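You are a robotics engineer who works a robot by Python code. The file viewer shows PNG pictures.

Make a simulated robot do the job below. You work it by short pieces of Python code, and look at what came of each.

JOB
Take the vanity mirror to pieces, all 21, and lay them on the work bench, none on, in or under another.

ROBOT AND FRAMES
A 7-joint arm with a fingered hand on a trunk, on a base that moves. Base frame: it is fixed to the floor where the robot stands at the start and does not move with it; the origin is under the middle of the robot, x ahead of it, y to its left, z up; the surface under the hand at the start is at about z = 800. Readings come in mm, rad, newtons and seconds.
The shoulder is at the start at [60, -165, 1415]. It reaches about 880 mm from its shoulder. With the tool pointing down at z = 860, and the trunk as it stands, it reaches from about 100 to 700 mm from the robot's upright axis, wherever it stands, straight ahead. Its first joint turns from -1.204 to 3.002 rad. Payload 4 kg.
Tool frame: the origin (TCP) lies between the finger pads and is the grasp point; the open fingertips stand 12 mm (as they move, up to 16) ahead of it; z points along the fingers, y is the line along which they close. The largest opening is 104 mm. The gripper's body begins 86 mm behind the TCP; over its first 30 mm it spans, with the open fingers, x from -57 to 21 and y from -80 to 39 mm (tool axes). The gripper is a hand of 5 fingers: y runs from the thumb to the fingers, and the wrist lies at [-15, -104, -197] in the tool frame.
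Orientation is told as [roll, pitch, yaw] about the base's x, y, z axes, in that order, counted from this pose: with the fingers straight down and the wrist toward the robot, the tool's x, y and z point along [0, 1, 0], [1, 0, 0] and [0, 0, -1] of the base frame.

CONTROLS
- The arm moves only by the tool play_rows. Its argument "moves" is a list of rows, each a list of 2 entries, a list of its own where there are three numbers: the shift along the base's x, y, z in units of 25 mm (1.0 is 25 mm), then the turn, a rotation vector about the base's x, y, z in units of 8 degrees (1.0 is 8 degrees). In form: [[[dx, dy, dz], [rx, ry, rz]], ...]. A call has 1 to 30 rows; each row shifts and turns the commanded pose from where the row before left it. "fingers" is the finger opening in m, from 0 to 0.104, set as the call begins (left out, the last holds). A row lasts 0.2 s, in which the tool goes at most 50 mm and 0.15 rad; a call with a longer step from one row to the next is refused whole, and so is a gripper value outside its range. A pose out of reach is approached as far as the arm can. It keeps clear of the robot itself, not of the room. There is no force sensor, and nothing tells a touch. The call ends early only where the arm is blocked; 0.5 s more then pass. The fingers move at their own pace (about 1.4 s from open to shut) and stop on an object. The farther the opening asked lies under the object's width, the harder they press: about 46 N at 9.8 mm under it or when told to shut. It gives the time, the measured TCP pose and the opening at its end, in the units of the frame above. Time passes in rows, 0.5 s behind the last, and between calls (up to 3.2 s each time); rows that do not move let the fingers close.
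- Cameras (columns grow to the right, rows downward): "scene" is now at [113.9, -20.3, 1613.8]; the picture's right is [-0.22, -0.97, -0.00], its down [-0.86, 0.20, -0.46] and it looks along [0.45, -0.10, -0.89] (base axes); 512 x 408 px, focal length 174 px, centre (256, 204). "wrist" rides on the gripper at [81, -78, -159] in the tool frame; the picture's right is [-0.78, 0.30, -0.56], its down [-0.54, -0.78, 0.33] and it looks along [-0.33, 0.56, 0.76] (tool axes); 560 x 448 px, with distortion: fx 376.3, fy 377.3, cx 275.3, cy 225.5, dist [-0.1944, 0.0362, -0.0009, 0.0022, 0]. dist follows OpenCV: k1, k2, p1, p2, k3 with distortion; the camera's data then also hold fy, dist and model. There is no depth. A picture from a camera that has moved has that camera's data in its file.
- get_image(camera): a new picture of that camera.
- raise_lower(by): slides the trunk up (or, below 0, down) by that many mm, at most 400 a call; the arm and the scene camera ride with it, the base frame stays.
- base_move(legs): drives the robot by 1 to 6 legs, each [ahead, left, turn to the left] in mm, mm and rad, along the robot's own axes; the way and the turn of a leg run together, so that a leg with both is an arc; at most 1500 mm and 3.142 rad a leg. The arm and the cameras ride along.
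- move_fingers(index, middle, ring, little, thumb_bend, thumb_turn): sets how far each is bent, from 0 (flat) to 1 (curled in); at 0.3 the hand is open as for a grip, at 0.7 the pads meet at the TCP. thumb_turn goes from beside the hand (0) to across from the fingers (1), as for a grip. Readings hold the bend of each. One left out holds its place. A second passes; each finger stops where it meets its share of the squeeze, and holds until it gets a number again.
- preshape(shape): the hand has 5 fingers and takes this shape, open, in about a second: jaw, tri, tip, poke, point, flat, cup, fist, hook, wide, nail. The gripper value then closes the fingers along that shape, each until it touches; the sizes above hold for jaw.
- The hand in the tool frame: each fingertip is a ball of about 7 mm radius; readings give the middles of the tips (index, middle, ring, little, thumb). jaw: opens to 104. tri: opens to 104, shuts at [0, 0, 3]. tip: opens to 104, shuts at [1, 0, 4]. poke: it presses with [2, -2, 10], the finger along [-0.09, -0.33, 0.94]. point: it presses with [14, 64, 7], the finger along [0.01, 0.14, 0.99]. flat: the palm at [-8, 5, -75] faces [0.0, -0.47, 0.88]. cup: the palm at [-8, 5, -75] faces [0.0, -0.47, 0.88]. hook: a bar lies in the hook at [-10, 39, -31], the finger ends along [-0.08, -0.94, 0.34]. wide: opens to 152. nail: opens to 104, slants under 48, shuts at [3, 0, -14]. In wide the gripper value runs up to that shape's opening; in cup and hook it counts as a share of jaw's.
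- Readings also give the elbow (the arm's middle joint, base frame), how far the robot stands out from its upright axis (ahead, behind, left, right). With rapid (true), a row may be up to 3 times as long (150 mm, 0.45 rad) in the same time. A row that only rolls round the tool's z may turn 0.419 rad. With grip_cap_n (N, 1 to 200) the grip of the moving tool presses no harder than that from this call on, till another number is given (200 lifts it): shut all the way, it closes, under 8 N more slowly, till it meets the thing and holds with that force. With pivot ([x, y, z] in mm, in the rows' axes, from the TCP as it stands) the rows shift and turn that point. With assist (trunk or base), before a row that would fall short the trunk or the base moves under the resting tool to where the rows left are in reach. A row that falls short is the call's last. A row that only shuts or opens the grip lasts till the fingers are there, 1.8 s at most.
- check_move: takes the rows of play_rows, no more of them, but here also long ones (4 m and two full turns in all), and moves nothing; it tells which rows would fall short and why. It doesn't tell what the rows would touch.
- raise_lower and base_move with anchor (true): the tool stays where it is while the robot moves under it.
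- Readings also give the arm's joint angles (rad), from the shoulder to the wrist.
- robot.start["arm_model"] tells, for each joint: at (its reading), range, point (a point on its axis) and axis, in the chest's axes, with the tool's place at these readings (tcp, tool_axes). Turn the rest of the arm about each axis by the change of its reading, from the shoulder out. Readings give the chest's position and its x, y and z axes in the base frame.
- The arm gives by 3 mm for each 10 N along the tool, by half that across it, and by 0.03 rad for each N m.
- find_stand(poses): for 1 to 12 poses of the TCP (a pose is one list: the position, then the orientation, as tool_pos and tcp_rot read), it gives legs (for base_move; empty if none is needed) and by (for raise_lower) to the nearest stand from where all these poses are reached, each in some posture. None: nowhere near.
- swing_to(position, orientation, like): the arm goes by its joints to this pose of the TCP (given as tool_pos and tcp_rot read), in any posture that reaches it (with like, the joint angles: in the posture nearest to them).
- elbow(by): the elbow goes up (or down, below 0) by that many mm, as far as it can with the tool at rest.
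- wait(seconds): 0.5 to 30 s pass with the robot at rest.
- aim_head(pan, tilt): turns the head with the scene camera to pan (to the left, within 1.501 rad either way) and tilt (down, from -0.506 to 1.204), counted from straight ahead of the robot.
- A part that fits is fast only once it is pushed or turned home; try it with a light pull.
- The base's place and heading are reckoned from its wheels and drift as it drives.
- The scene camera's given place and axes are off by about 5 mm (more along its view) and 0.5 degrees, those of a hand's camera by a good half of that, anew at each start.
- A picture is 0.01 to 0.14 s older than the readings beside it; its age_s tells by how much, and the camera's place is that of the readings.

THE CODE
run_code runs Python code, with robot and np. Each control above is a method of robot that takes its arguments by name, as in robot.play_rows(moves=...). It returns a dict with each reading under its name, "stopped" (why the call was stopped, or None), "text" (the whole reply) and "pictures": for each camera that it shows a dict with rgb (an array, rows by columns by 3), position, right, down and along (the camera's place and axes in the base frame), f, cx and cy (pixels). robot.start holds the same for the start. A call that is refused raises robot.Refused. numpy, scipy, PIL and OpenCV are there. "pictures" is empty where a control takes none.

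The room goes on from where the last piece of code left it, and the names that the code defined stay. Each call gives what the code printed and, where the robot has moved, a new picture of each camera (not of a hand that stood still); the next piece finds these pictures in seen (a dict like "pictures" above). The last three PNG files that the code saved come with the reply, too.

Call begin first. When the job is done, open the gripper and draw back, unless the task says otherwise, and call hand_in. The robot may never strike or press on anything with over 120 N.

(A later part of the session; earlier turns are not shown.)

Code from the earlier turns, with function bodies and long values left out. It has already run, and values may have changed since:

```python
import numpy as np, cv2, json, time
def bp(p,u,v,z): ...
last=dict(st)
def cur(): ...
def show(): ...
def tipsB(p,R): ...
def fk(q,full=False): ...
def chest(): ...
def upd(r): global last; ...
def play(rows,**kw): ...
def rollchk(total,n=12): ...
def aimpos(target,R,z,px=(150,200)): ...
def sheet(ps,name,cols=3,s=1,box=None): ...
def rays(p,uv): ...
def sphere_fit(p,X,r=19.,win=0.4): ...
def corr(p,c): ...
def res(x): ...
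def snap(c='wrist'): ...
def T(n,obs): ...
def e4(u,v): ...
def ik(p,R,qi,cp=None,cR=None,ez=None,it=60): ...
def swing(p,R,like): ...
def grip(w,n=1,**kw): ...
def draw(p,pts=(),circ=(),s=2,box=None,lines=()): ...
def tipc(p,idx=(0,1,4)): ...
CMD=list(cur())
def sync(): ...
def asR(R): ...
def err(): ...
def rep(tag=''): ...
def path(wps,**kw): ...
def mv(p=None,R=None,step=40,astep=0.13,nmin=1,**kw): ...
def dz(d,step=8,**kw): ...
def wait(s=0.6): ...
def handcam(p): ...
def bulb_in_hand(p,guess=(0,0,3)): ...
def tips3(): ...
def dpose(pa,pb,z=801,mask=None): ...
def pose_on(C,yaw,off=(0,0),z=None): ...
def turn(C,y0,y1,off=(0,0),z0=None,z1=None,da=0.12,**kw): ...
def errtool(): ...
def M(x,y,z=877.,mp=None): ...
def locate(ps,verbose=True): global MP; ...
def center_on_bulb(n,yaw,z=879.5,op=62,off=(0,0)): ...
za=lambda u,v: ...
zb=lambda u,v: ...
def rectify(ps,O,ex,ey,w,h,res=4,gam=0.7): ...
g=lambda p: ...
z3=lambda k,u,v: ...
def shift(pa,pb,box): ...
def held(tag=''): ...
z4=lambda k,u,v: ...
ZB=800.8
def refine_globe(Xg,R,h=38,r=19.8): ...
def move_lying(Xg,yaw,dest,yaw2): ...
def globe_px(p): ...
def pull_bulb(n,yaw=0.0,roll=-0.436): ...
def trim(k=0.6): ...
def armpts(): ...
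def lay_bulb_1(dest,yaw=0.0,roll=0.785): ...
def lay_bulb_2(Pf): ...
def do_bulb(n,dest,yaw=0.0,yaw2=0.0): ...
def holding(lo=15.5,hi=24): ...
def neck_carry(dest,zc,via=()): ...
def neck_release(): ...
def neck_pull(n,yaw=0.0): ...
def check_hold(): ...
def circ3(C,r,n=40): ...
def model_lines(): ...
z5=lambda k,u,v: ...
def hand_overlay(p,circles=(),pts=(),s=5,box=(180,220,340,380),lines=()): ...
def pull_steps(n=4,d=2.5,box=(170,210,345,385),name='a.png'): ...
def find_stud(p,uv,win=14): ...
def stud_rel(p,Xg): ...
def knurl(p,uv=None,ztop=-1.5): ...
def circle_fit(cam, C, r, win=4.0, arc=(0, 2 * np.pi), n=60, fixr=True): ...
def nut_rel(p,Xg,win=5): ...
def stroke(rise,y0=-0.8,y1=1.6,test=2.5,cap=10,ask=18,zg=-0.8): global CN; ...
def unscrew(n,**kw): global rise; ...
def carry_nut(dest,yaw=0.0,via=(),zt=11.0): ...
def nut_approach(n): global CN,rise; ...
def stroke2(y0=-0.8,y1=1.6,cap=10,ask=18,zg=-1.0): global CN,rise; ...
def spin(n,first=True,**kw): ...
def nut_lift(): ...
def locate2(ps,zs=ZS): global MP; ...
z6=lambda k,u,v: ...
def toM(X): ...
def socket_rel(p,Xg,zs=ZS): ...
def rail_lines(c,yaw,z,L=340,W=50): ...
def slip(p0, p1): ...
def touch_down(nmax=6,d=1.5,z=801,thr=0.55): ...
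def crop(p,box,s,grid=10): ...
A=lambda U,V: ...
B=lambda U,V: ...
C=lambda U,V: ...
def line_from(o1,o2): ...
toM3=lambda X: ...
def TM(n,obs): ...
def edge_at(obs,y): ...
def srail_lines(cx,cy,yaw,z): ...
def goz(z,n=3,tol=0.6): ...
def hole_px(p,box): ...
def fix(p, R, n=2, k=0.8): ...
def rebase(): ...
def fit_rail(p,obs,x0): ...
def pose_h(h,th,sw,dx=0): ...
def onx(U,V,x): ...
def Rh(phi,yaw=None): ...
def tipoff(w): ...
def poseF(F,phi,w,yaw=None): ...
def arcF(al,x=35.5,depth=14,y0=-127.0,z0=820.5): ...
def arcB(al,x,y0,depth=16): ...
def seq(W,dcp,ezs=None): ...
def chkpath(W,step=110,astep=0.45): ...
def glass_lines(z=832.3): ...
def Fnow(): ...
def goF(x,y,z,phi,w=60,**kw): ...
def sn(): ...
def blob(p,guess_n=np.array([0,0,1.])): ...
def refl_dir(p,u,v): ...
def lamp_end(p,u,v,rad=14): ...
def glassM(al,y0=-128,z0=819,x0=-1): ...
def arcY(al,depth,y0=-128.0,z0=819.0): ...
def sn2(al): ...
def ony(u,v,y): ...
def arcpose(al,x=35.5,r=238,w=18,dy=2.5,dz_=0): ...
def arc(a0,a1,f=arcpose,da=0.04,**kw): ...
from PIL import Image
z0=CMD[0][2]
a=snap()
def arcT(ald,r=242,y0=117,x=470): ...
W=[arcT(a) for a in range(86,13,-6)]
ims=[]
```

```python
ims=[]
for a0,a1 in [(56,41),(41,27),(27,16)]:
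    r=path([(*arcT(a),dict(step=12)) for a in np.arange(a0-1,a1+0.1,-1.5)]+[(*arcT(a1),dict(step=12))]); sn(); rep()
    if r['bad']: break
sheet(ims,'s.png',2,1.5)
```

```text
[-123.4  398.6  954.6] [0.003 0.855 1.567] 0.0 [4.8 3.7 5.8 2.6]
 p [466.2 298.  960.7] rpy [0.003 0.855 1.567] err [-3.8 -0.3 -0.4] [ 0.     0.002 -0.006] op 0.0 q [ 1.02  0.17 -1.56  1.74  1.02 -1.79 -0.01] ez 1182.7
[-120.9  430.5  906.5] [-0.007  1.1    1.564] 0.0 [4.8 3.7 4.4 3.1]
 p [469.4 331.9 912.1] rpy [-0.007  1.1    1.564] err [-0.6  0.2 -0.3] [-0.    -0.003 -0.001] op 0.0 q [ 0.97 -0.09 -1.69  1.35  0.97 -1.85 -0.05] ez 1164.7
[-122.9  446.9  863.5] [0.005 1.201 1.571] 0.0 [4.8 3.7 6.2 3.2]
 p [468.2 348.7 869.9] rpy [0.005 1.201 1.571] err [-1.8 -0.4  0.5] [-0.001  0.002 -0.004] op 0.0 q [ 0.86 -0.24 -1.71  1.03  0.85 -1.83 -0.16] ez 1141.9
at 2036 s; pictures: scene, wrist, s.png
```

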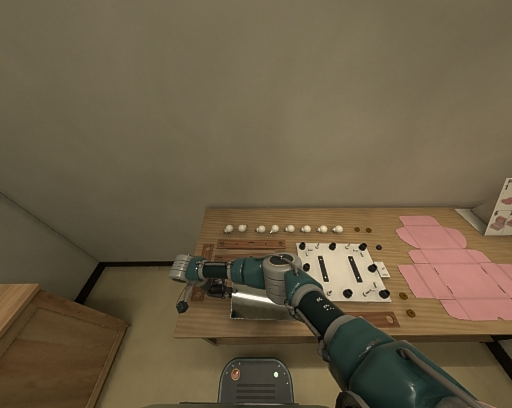

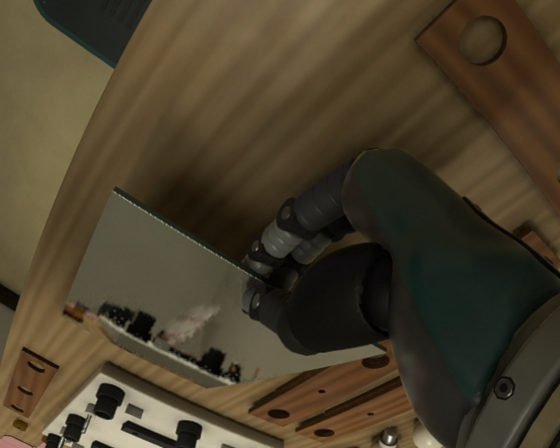

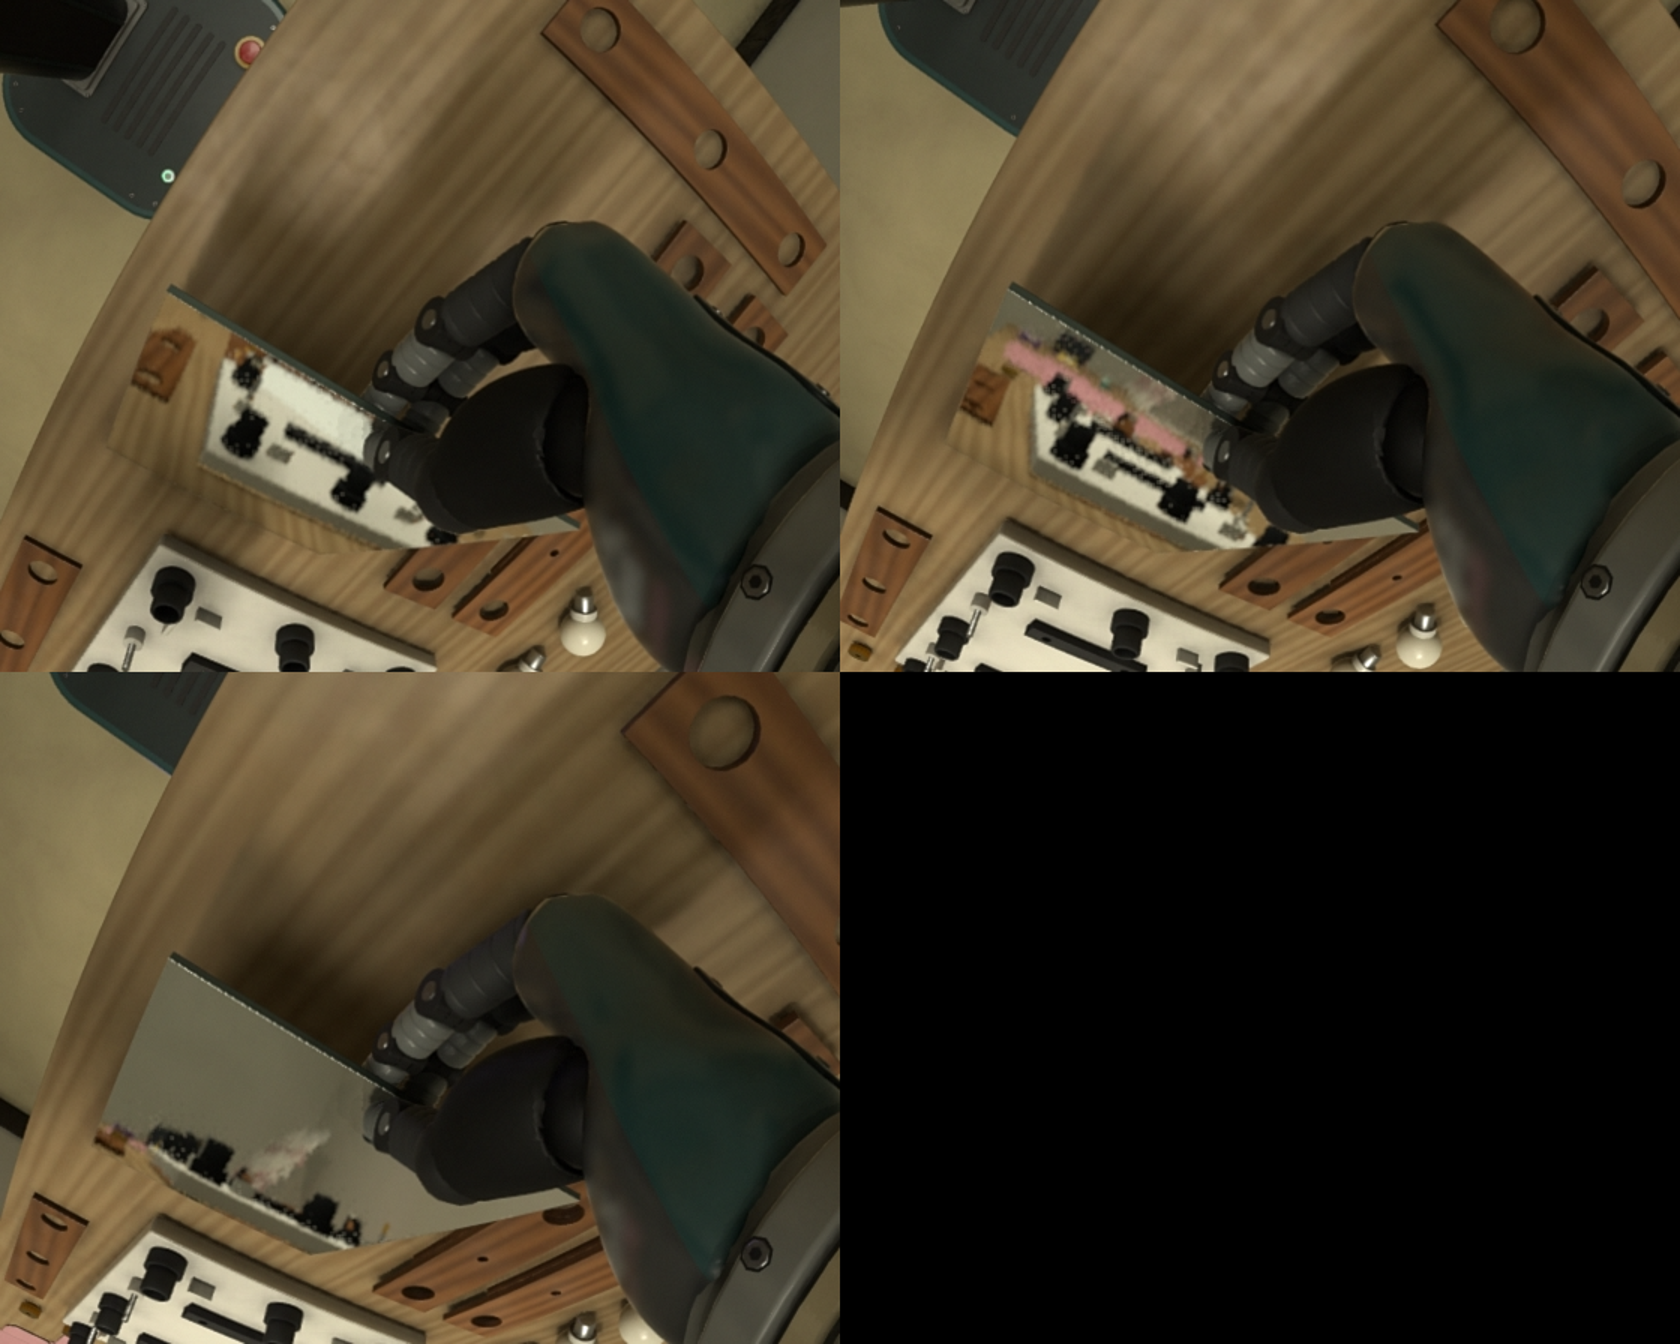

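```python
ims=[]
def Fb():
    p,R=cur(); t=np.array(last['fingertips']); return (p+R@t[:2].mean(0)).round(1)
print(Fb())
p0=CMD[0].copy()
mv(p0+np.array([0,0,-3]),None,step=2,fingers=0.012); wait(0.5); sn(); print(Fb(),last['fingertips'])
mv(p0+np.array([0,-1,-3]),None,step=2,fingers=0.026); wait(0.5); sn(); print(Fb(),last['fingertips'])
sheet(ims,'s.png',2,2.5,(60,150,400,400))
```

```text
[467.7 347.5 863.5]
[-123.2  449.8  849.3] [0.006 1.199 1.57 ] 15.3 [16.   4.1 15.9  4.2]
[467.5 350.4 849.3] [[8.7, 16.0, 4.1], [-9.2, 15.9, 4.2], [-24.9, -5.7, -57.1], [-36.7, -7.7, -64.1], [-0.1, -13.4, 2.9]]
[-122.3  451.7  846. ] [0.005 1.2   1.57 ] 28.3 [20.9  3.9 19.9  4. ]
[468.4 352.2 846. ] [[8.2, 20.9, 3.9], [-9.1, 19.9, 4.0], [-25.1, -6.2, -55.1], [-35.6, -8.8, -62.0], [0.0, -21.4, 2.7]]
at 2039 s; pictures: scene, wrist, s.png
```

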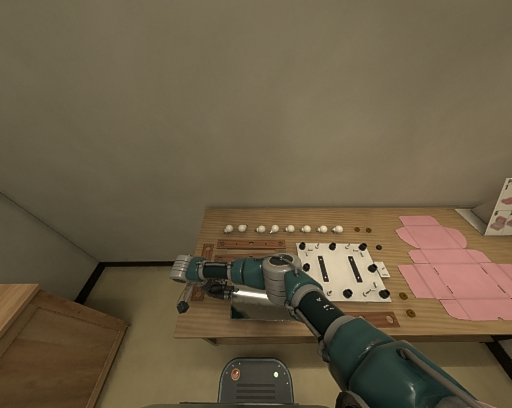

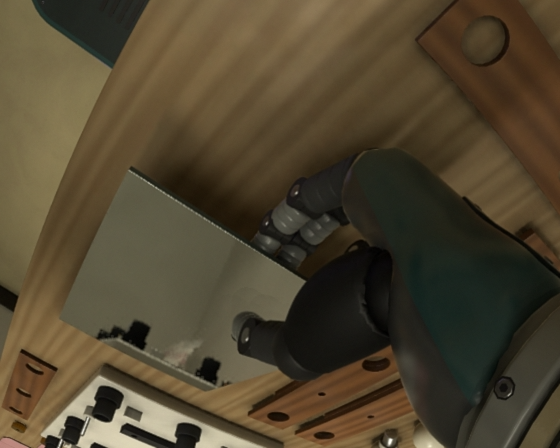

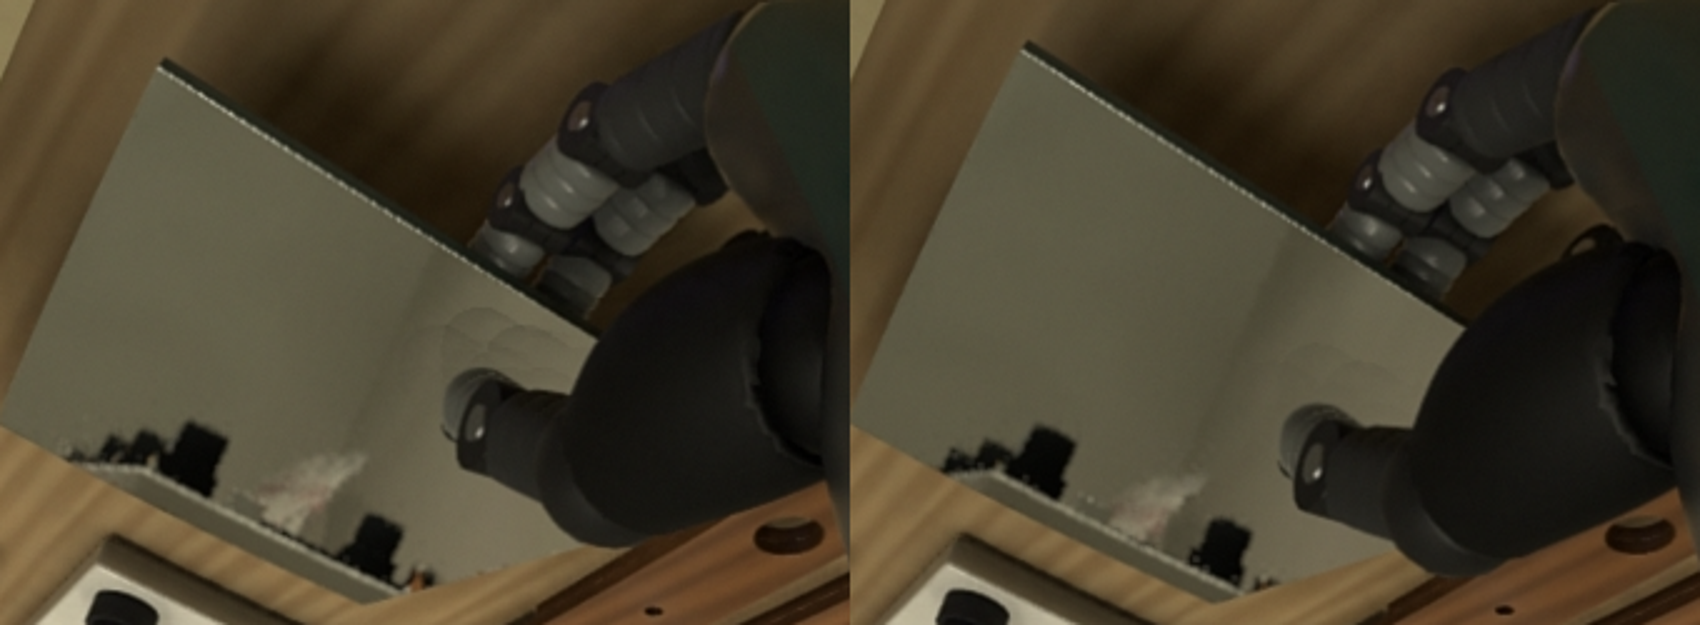

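```python
a=snap()
print(bp(a,131.5,166.3,855.5).round(1), bp(a,60.5,318,ZB+4).round(1))
ims=[]
def PF(y,z,phi,w,x=470): return poseF([x,y,z],phi,w,0.0)
mv(*PF(352.5,839,1.2,42),step=2,fingers=0.042); wait(0.5); sn(); print(Fb(),last['fingertips'])
mv(*PF(353.5,830,1.2,60),step=2,fingers=0.060); wait(0.5); sn(); print(Fb(),last['fingertips'])
mv(*PF(354.5,818,1.1,60),step=2,astep=0.02); sn(); print(Fb(),last['fingertips']); rep()
sheet(ims,'s.png',2,2.5,(60,110,400,370))
```

```text
[381.6 360.3 855.5] [389.5 118.4 804.8]
[-122.5  453.7  839.4] [0.005 1.2   1.57 ] 43.7 [27.7  2.9 28.1  3.8]
[468.3 354.2 839.4] [[9.2, 27.7, 2.9], [-9.4, 28.1, 3.8], [-25.1, -6.2, -55.1], [-35.6, -8.8, -62.0], [-0.5, -29.3, 2.5]]
[-124.2  452.8  829.4] [0.005 1.2   1.57 ] 61.3 [37.7  3.5 38.2  4.1]
[466.5 353.4 829.4] [[8.7, 37.7, 3.5], [-9.1, 38.2, 4.1], [-25.1, -6.2, -55.1], [-35.6, -8.8, -62.0], [0.1, -37.8, 3.7]]
[-123.7  452.2  818.1] [0.004 1.102 1.57 ] 59.4 [36.4  3.9 36.6  3.9]
[467.  352.8 818.1] [[8.1, 36.4, 3.9], [-8.8, 36.6, 3.9], [-25.1, -6.2, -55.1], [-35.6, -8.8, -62.0], [0.1, -37.8, 3.7]]
 p [466.7 339.8 852.4] rpy [0.004 1.102 1.57 ] err [-3.3 -1.3 -0.8] [-0.002  0.002 -0.004] op 59.4 q [ 0.85 -0.16 -1.69  1.12  0.84 -1.75 -0.15] ez 1134.9
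at 2044 s; pictures: scene, wrist, s.png
```

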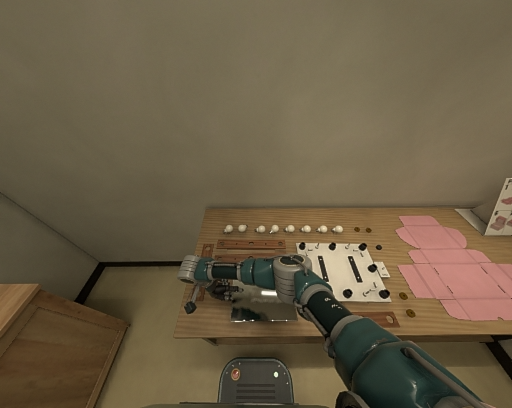

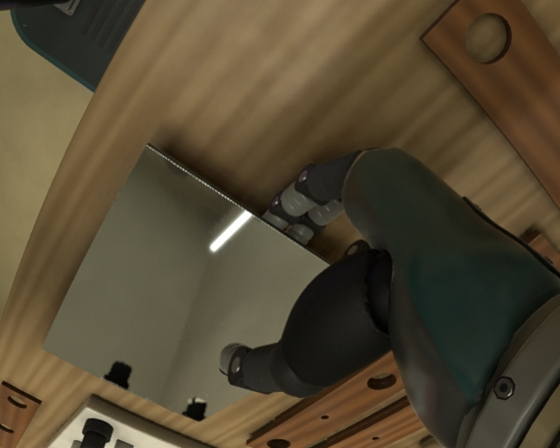

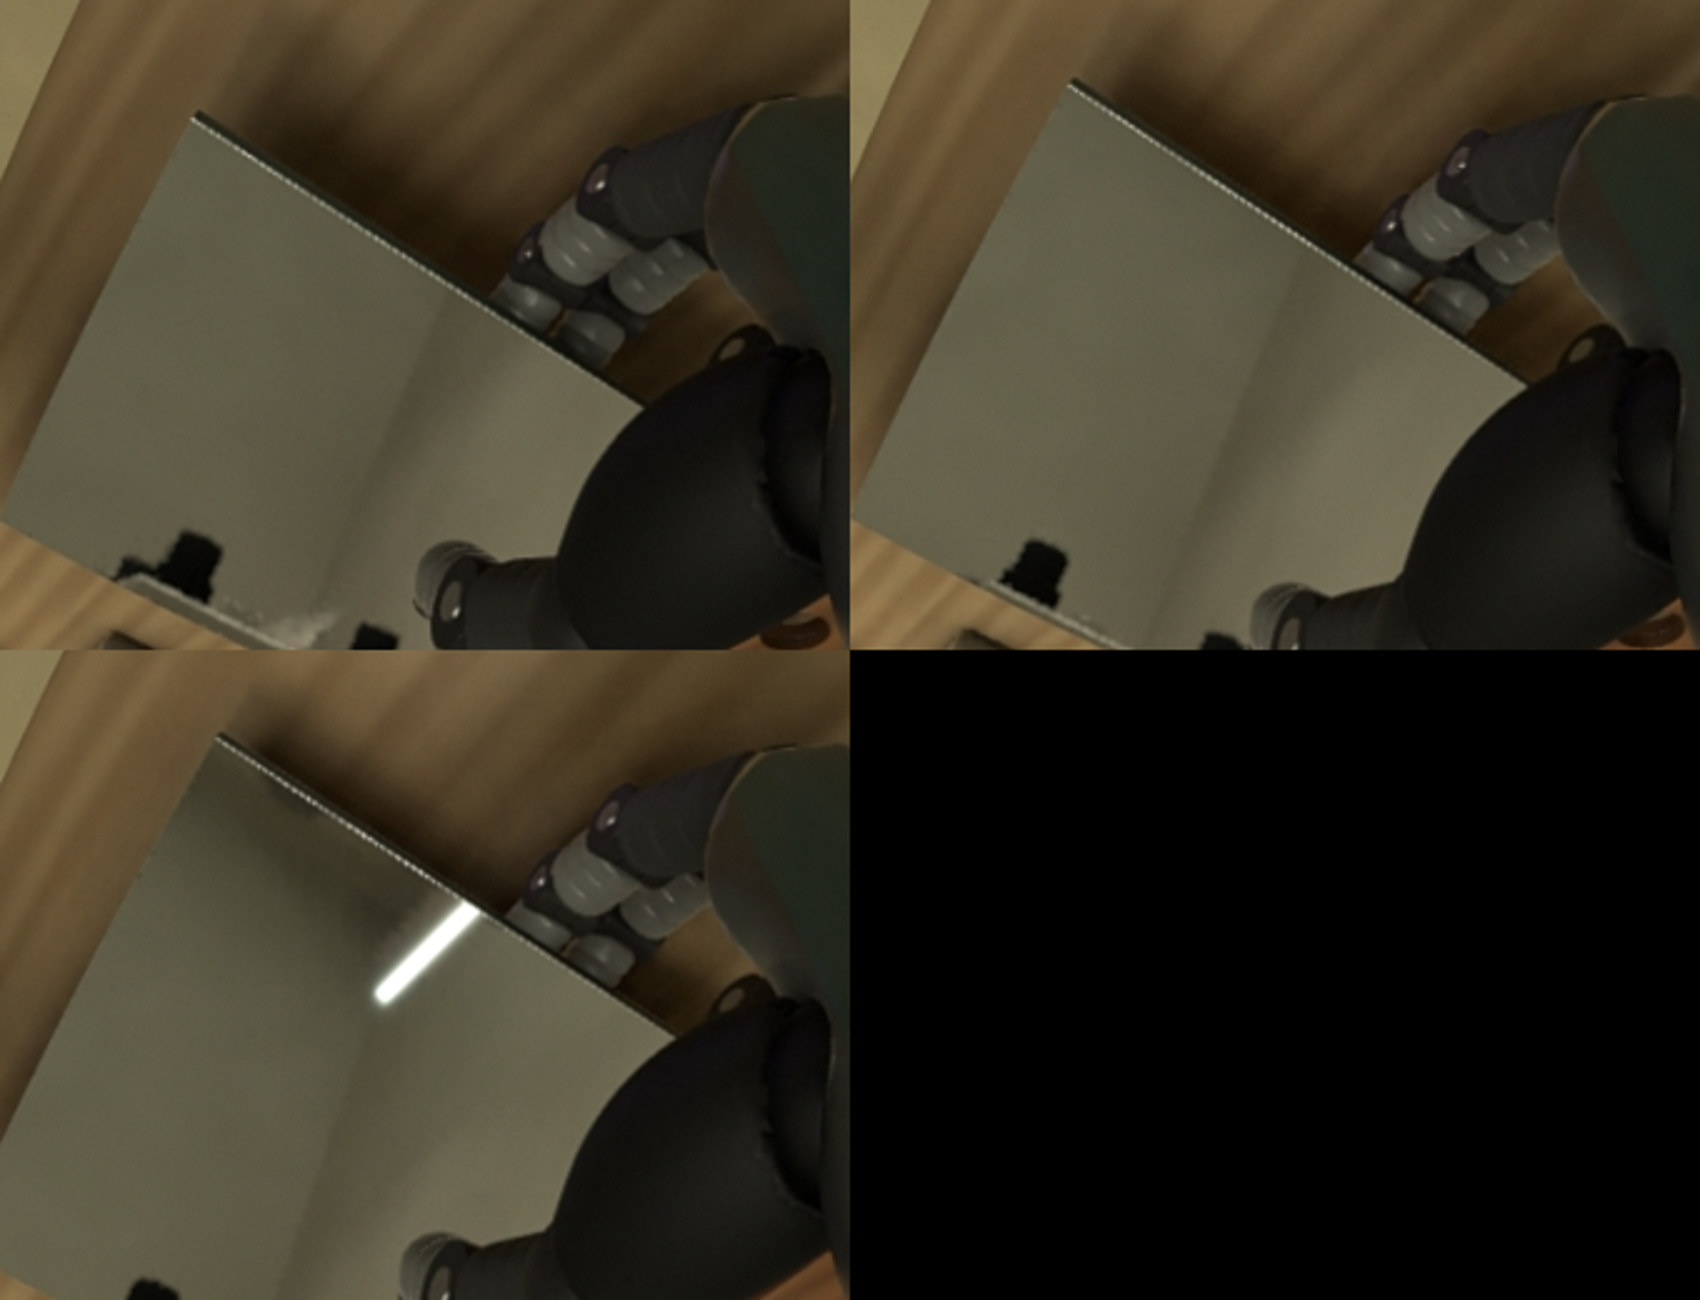

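```python
ims=[]
def gl():
    sn(); print(Fb(), 'err',(cur()[0]-CMD[0]).round(1))
mv(*PF(356,811,1.0,60),step=1.5,astep=0.02); gl()
mv(*PF(358,809,0.85,60),step=1.5,astep=0.025); gl()
mv(*PF(362,808.5,0.65,60),step=1.5,astep=0.025); gl()
mv(*PF(366,808.5,0.5,60),step=1.5,astep=0.025); gl()
sheet(ims,'s.png',2,2.2,(20,90,400,420))
```

```text
[-123.8  455.   811.1] [-0.001  1.004  1.569] 60.6 [37.4  5.3 36.6  3.9]
[467.1 355.5 811.1] err [-3.4  0.4  0.1]
[-123.6  456.5  808.3] [0.004 0.855 1.572] 61.4 [38.   4.2 38.3  4.4]
[467.2 357.  808.3] err [-2.6 -1.   0.1]
[-123.1  459.7  807.1] [0.006 0.658 1.574] 59.8 [37.2  3.2 38.3  4.4]
[467.8 360.3 807.1] err [-1.7 -1.8 -1.2]
[-124.4  464.   810.3] [0.   0.5  1.57] 58.8 [35.3  3.9 37.   4.2]
[466.6 364.6 810.3] err [-3.7 -0.2  1.2]
at 2051 s; pictures: scene, wrist, s.png
```

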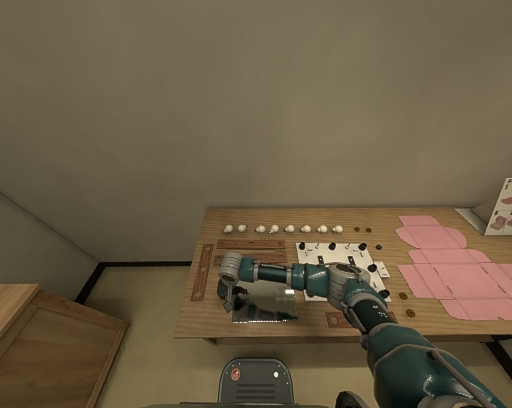

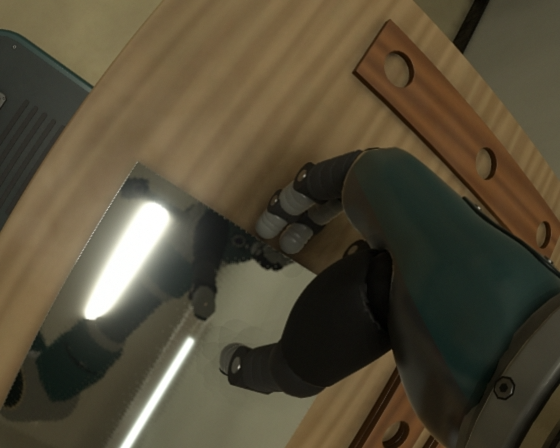

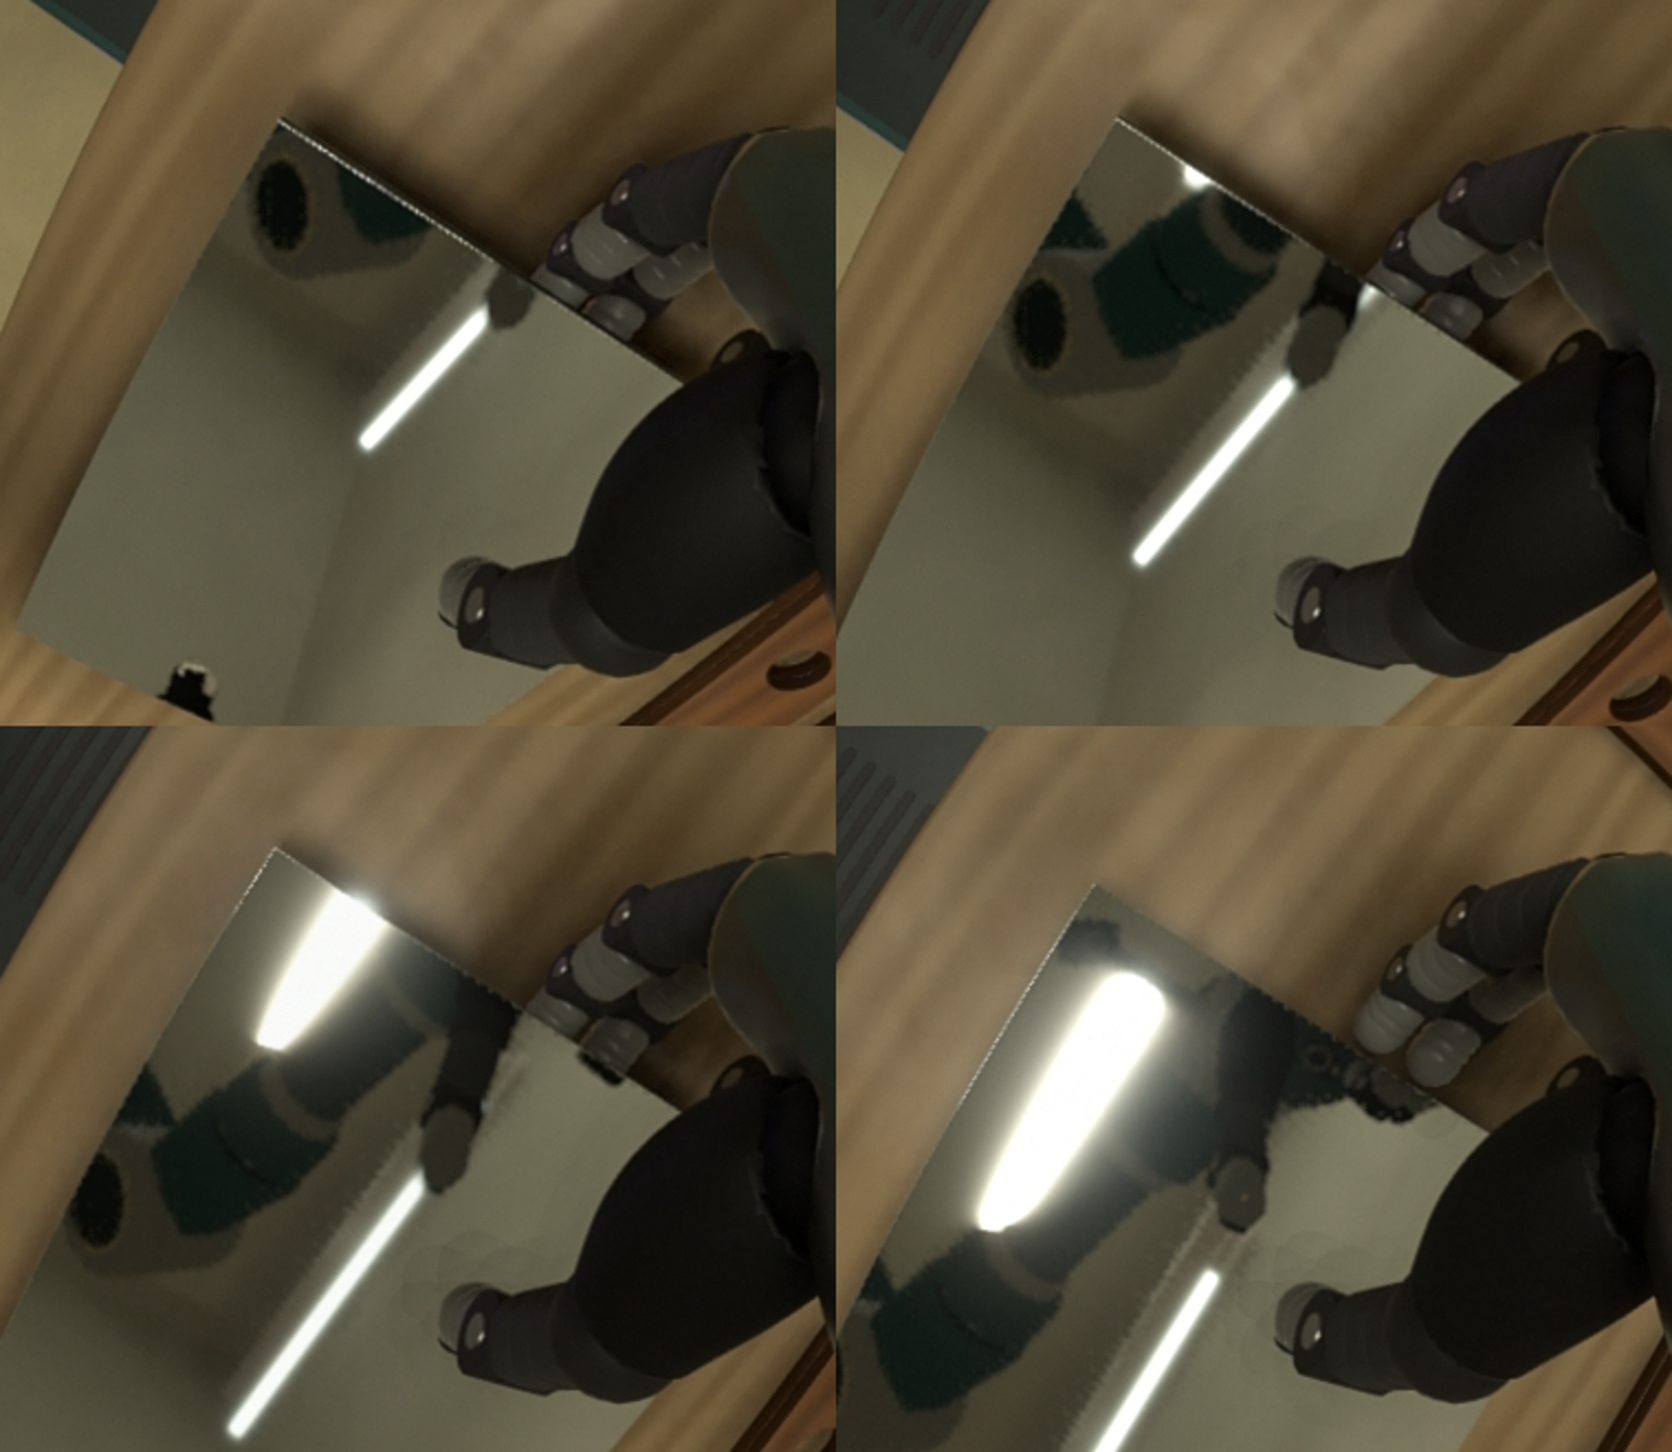

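```python
mv(*PF(372,812,0.5,60),step=3)
mv(*PF(372,900,0.5,60),step=20)
mv(np.array([480,250,980]),Rh(0.1,0.0),step=35)
a1=snap()
mv(M(0,75,930),Rh(0.0),step=35)
a2=snap(); s=snap('scene'); rep()
sheet([a1,a2],'s.png',2,1.6)
```

```text
p [579.9 -29.2 929. ] rpy [ 0.003 -0.002  1.546] err [-2.6 -2.1 -1. ] [ 0.002  0.003 -0.003] op 59.4 q [ 0.7   1.07 -1.01  1.41  1.9  -1.17 -1.52] ez 1225.6
at 2057 s; pictures: scene, wrist, s.png
```

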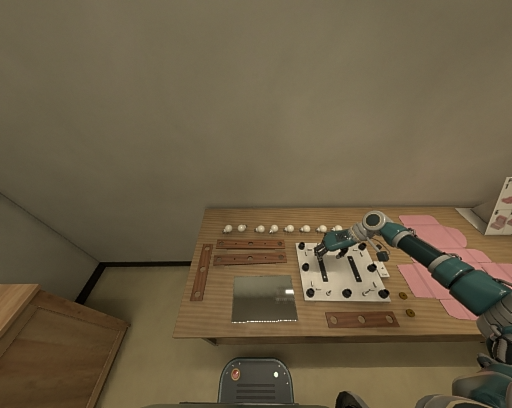

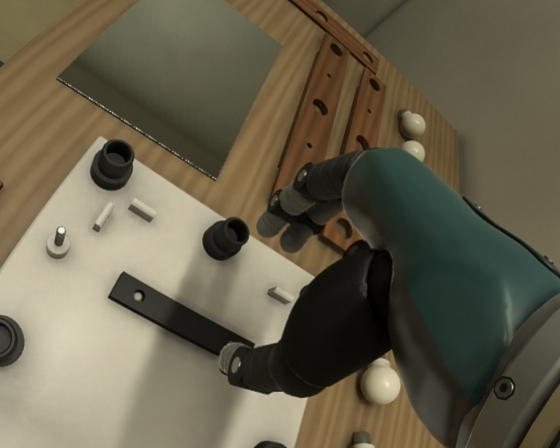

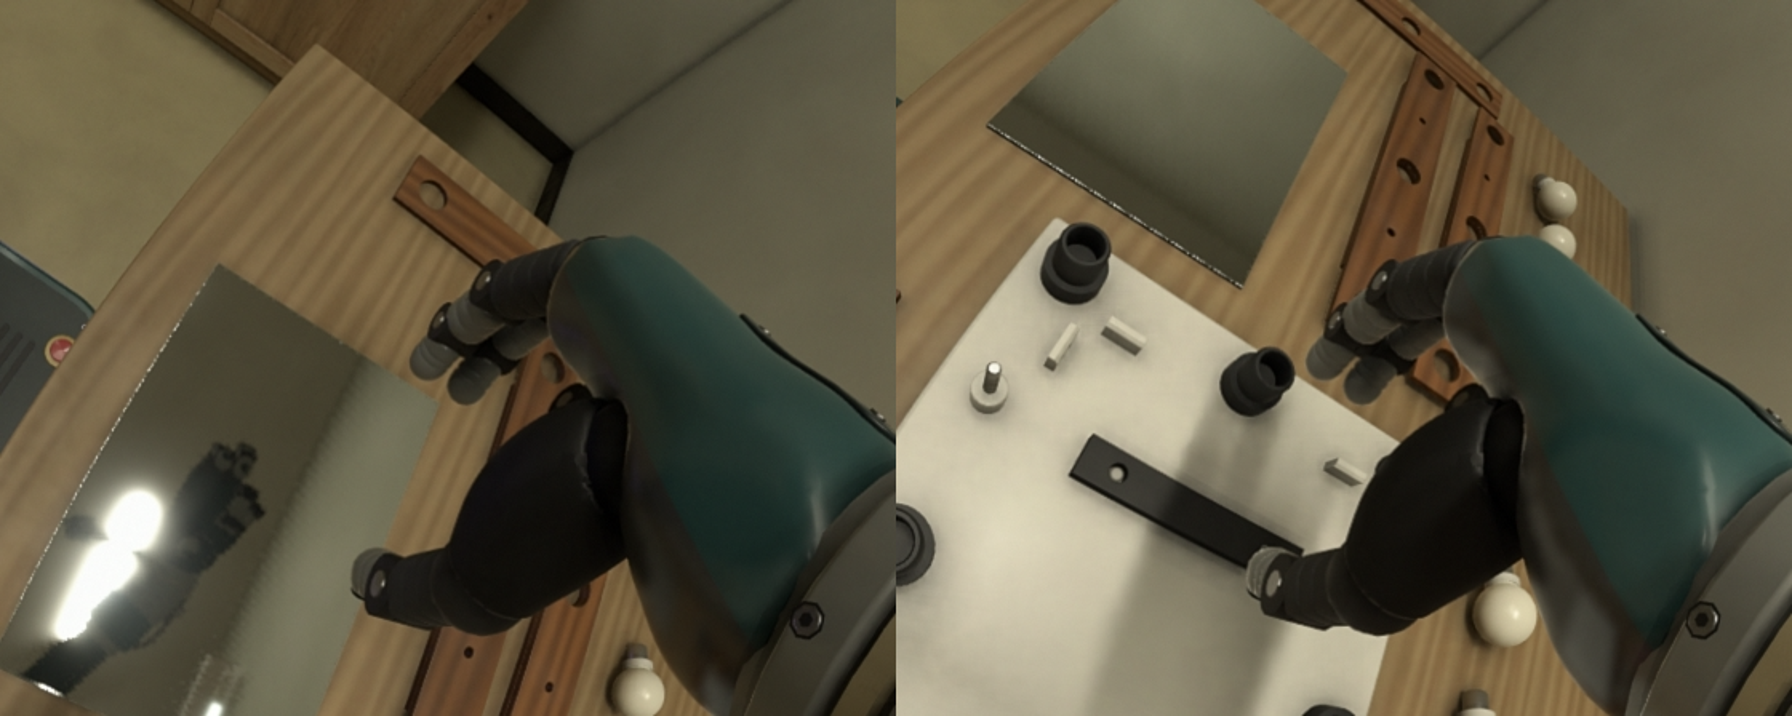

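```python
mv(M(50,75,910),Rh(0.0),step=30); a3=snap()
mv(M(60,10,910),Rh(0.0),step=30); a4=snap()
mv(M(60,-60,910),Rh(0.0),step=30); a5=snap()
ex=(M(1,0,0)-M(0,0,0)); ey=(M(0,1,0)-M(0,0,0))
def rp(p,z,yc,res=5):
    im=rectify([p],M(-80,yc+35,z),ex,-ey,160,70,res=res,gam=0.5).copy()
    for x in range(-80,81,10): cv2.line(im,(int((x+80)*res),0),(int((x+80)*res),10 if x else 70*res),(255,0,0),1)
    for y in range(-30,31,10): cv2.line(im,(0,int((35-y)*res)),(10 if y else 160*res,int((35-y)*res)),(255,0,0),1)
    return im
im=np.vstack([np.hstack([rp(a2,829,75),rp(a3,829,75)]),np.hstack([rp(a4,829,75),rp(a5,829,75)]),np.hstack([rp(a4,829,-75),rp(a5,829,-75)])])
Image.fromarray(im).save('s.png')
```

```text
at 2062 s; pictures: scene, wrist, s.png
```

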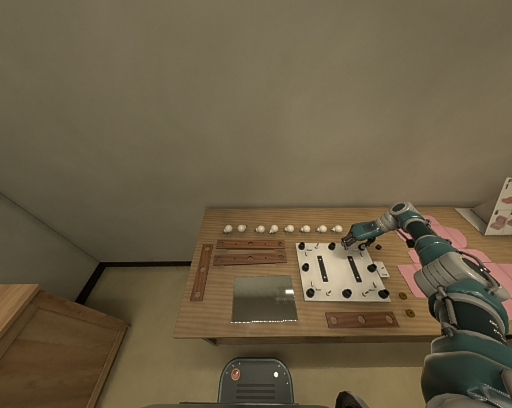

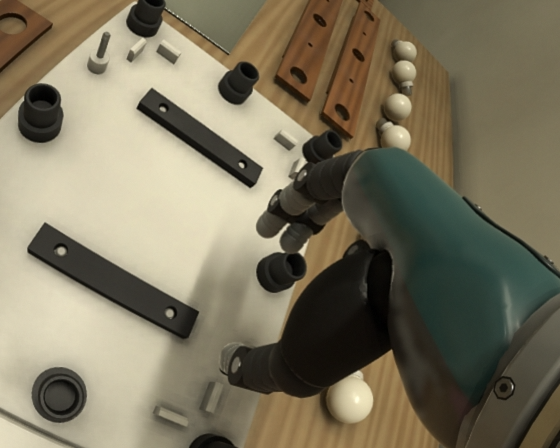

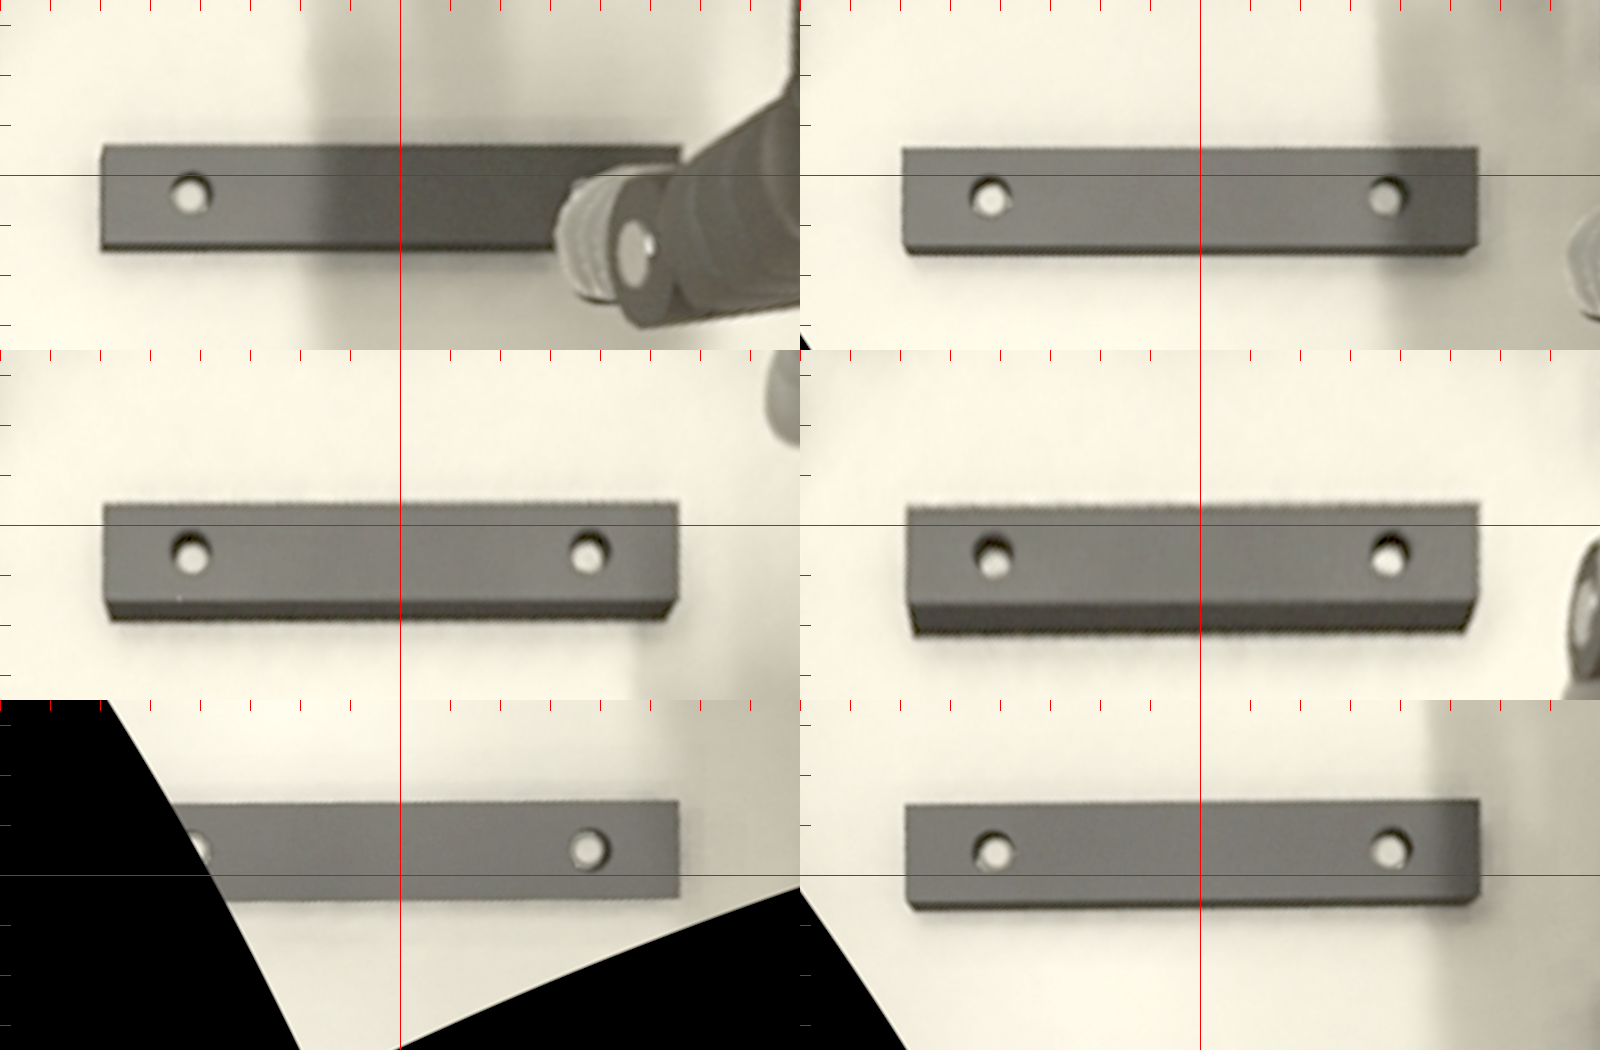

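```python
ims=[]
mv(M(-1.7,71,870),Rh(0.0),step=30,fingers=0.036)
mv(M(-1.7,71,840),Rh(0.0),step=8)
fix(M(-1.7,71,840),Rh(0.0)); sn(); print(toM3(cur()[0]),last['fingertips'])
dz(-7,2); sn(); print(toM3(cur()[0]),(cur()[0]-CMD[0]).round(1))
pb=touch_down(nmax=4,d=1.5,z=818.5); sn(); print(toM3(cur()[0]),last['fingertips'])
sheet(ims,'s.png',2,2.5,(60,150,400,400))
```

```text
[ -0.9  96.5 834.8] [0.002 0.001 1.547] 34.2 [24.8  3.8 24.4  3.8]
[ -1.4  71.9 838.6] [[8.0, 24.8, 3.8], [-8.9, 24.4, 3.8], [-25.1, -6.2, -55.1], [-36.1, -8.6, -61.7], [-0.2, -25.7, 3.3]]
[  0.   95.4 829. ] [-0.004 -0.     1.547] 34.2 [24.8  3.8 24.4  3.8]
[ -0.5  70.8 832.8] [-1.  -0.6 -1. ]
  832.3 [581.3 -29.7 832.1] (array([ 0.33,  0.82, -1.14]), array([-0.2, -0.6,  0.5]))
  830.8 [582.5 -29.8 831.4] (array([ 0.19,  0.14, -0.87]), array([ 0.8, -0. ,  0.4]))
  829.3 [581.2 -29.4 830.9] (array([ 0.06, -0.89, -0.81]), array([0.8, 0.3, 0.2]))
  827.8 [581.6 -29.3 830.7] (array([ 0.44,  0.2 , -0.28]), array([-0.3,  0.3, -0.9]))
[ -0.7  97.7 827.1] [-0.006  0.     1.547] 35.9 [25.7  3.4 24.4  3.8]
[ -0.9  72.7 830.7] [[8.6, 25.7, 3.4], [-8.9, 24.4, 3.8], [-25.1, -6.2, -55.1], [-36.1, -8.6, -61.7], [-0.2, -25.7, 3.3]]
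at 2069 s; pictures: scene, wrist, s.png
```

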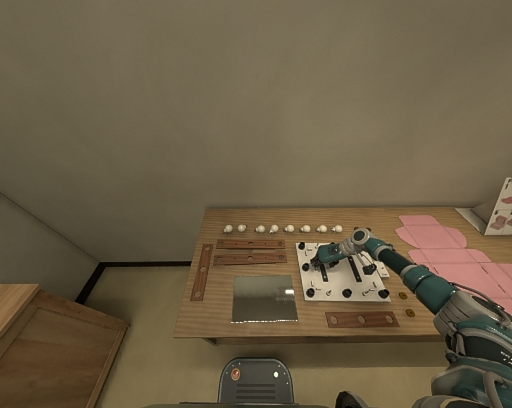

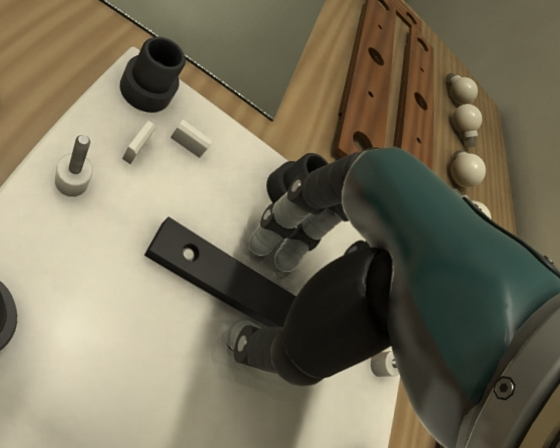

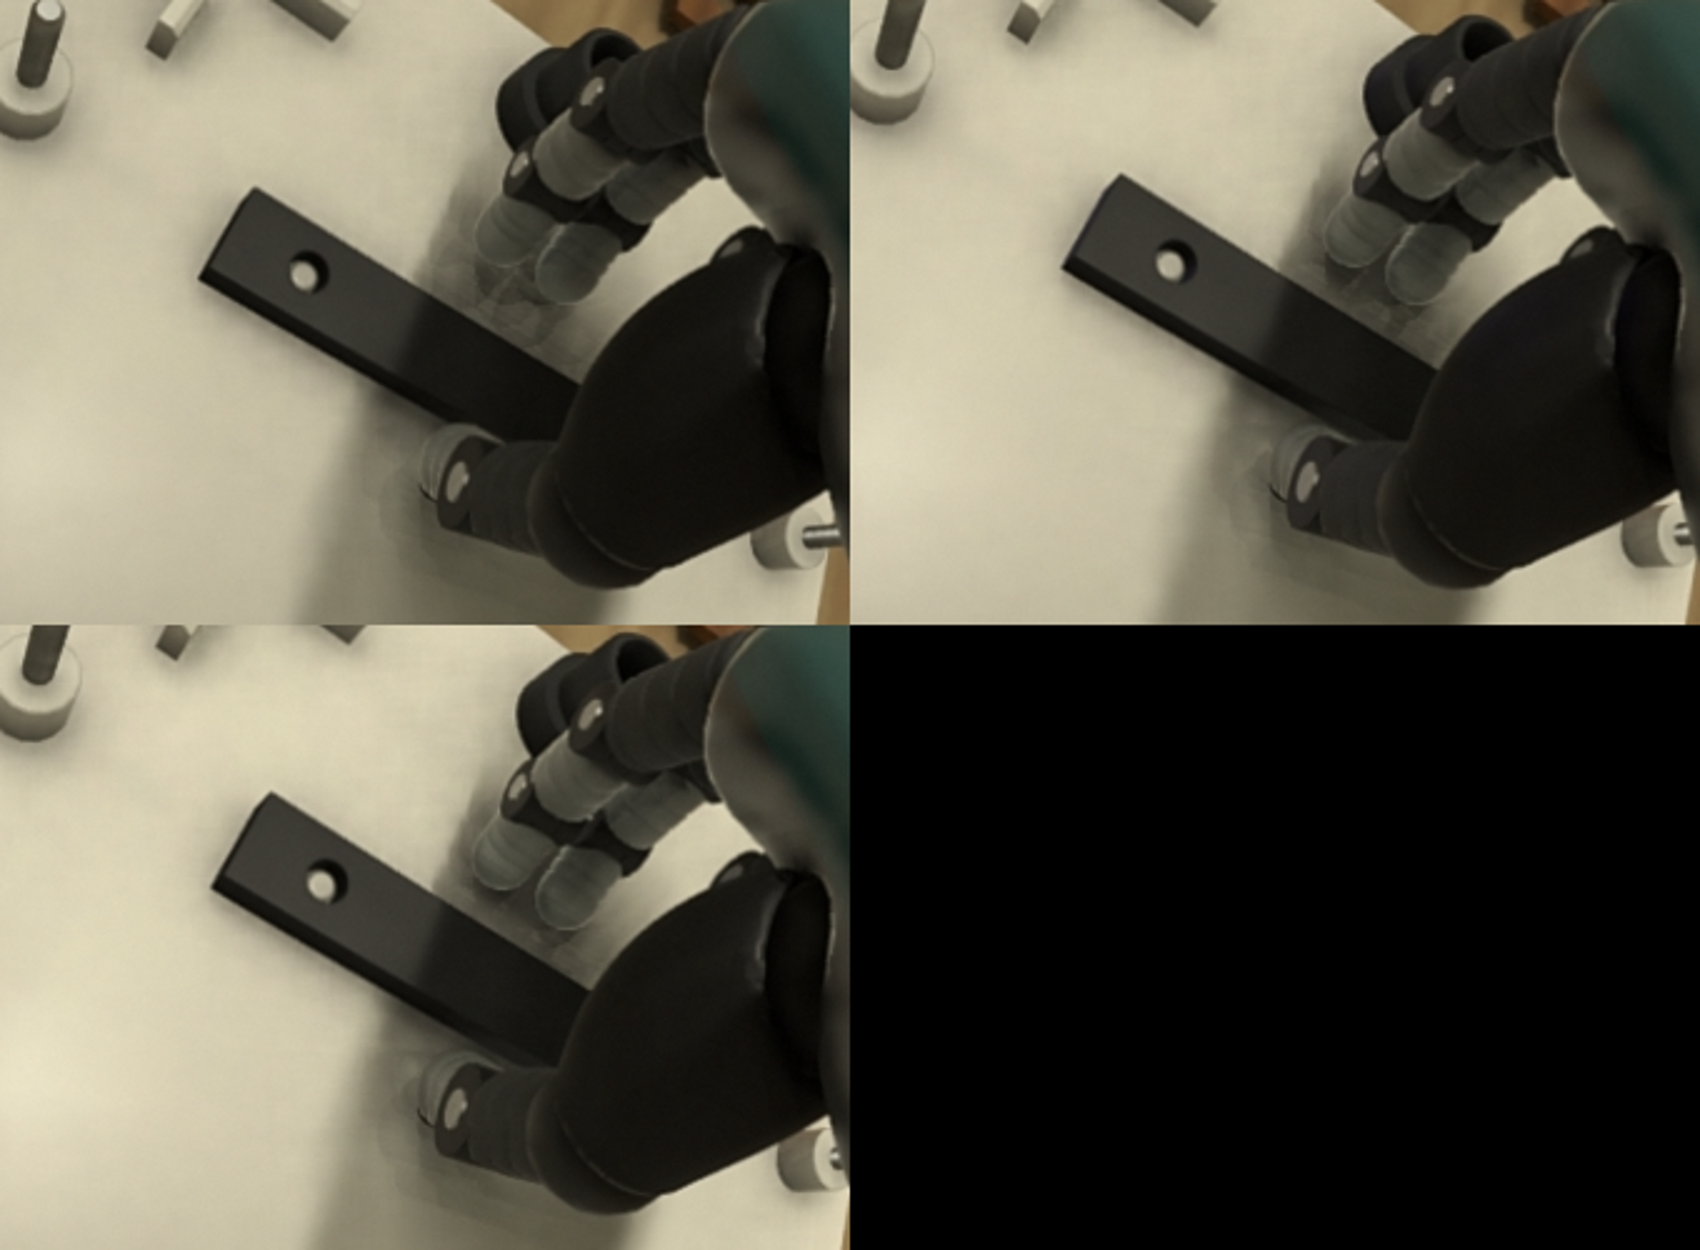

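```python
ims=[]
mv(CMD[0]+np.array([0,-1,1.3]),None)
grip(0,2,grip_cap_n=10); sn(); print(last['fingertips'])
dz(4,1); sn(); print(last['fingertips'])
dz(4,1); sn(); print(last['fingertips'])
sheet(ims,'s.png',2,2.5,(60,150,400,400))
```

```text
[ -1.3  84.4 826.4] [-0.006  0.004  1.547] 16.7 [14.5  3.6 15.1  3.9]
[[8.6, 14.5, 3.6], [-8.6, 15.1, 3.9], [-25.1, -6.2, -55.1], [-36.1, -8.6, -61.7], [-0.8, -18.7, 4.4]]
[ -3.5  85.3 828.5] [-0.005  0.     1.546] 13.8 [14.9  3.9 13.7  3.9]
[[10.0, 14.9, 3.9], [-7.8, 13.7, 3.9], [-25.5, -5.7, -64.0], [-35.8, -6.1, -69.8], [-0.5, -15.0, 2.3]]
[ -3.7  85.2 832.4] [-0.005  0.     1.546] 13.9 [14.9  3.9 14.5  4.2]
[[10.0, 14.9, 3.9], [-9.7, 14.5, 4.2], [-25.2, -5.5, -65.7], [-37.6, -6.0, -69.7], [-0.5, -15.0, 2.3]]
at 2074 s; pictures: scene, wrist, s.png
```

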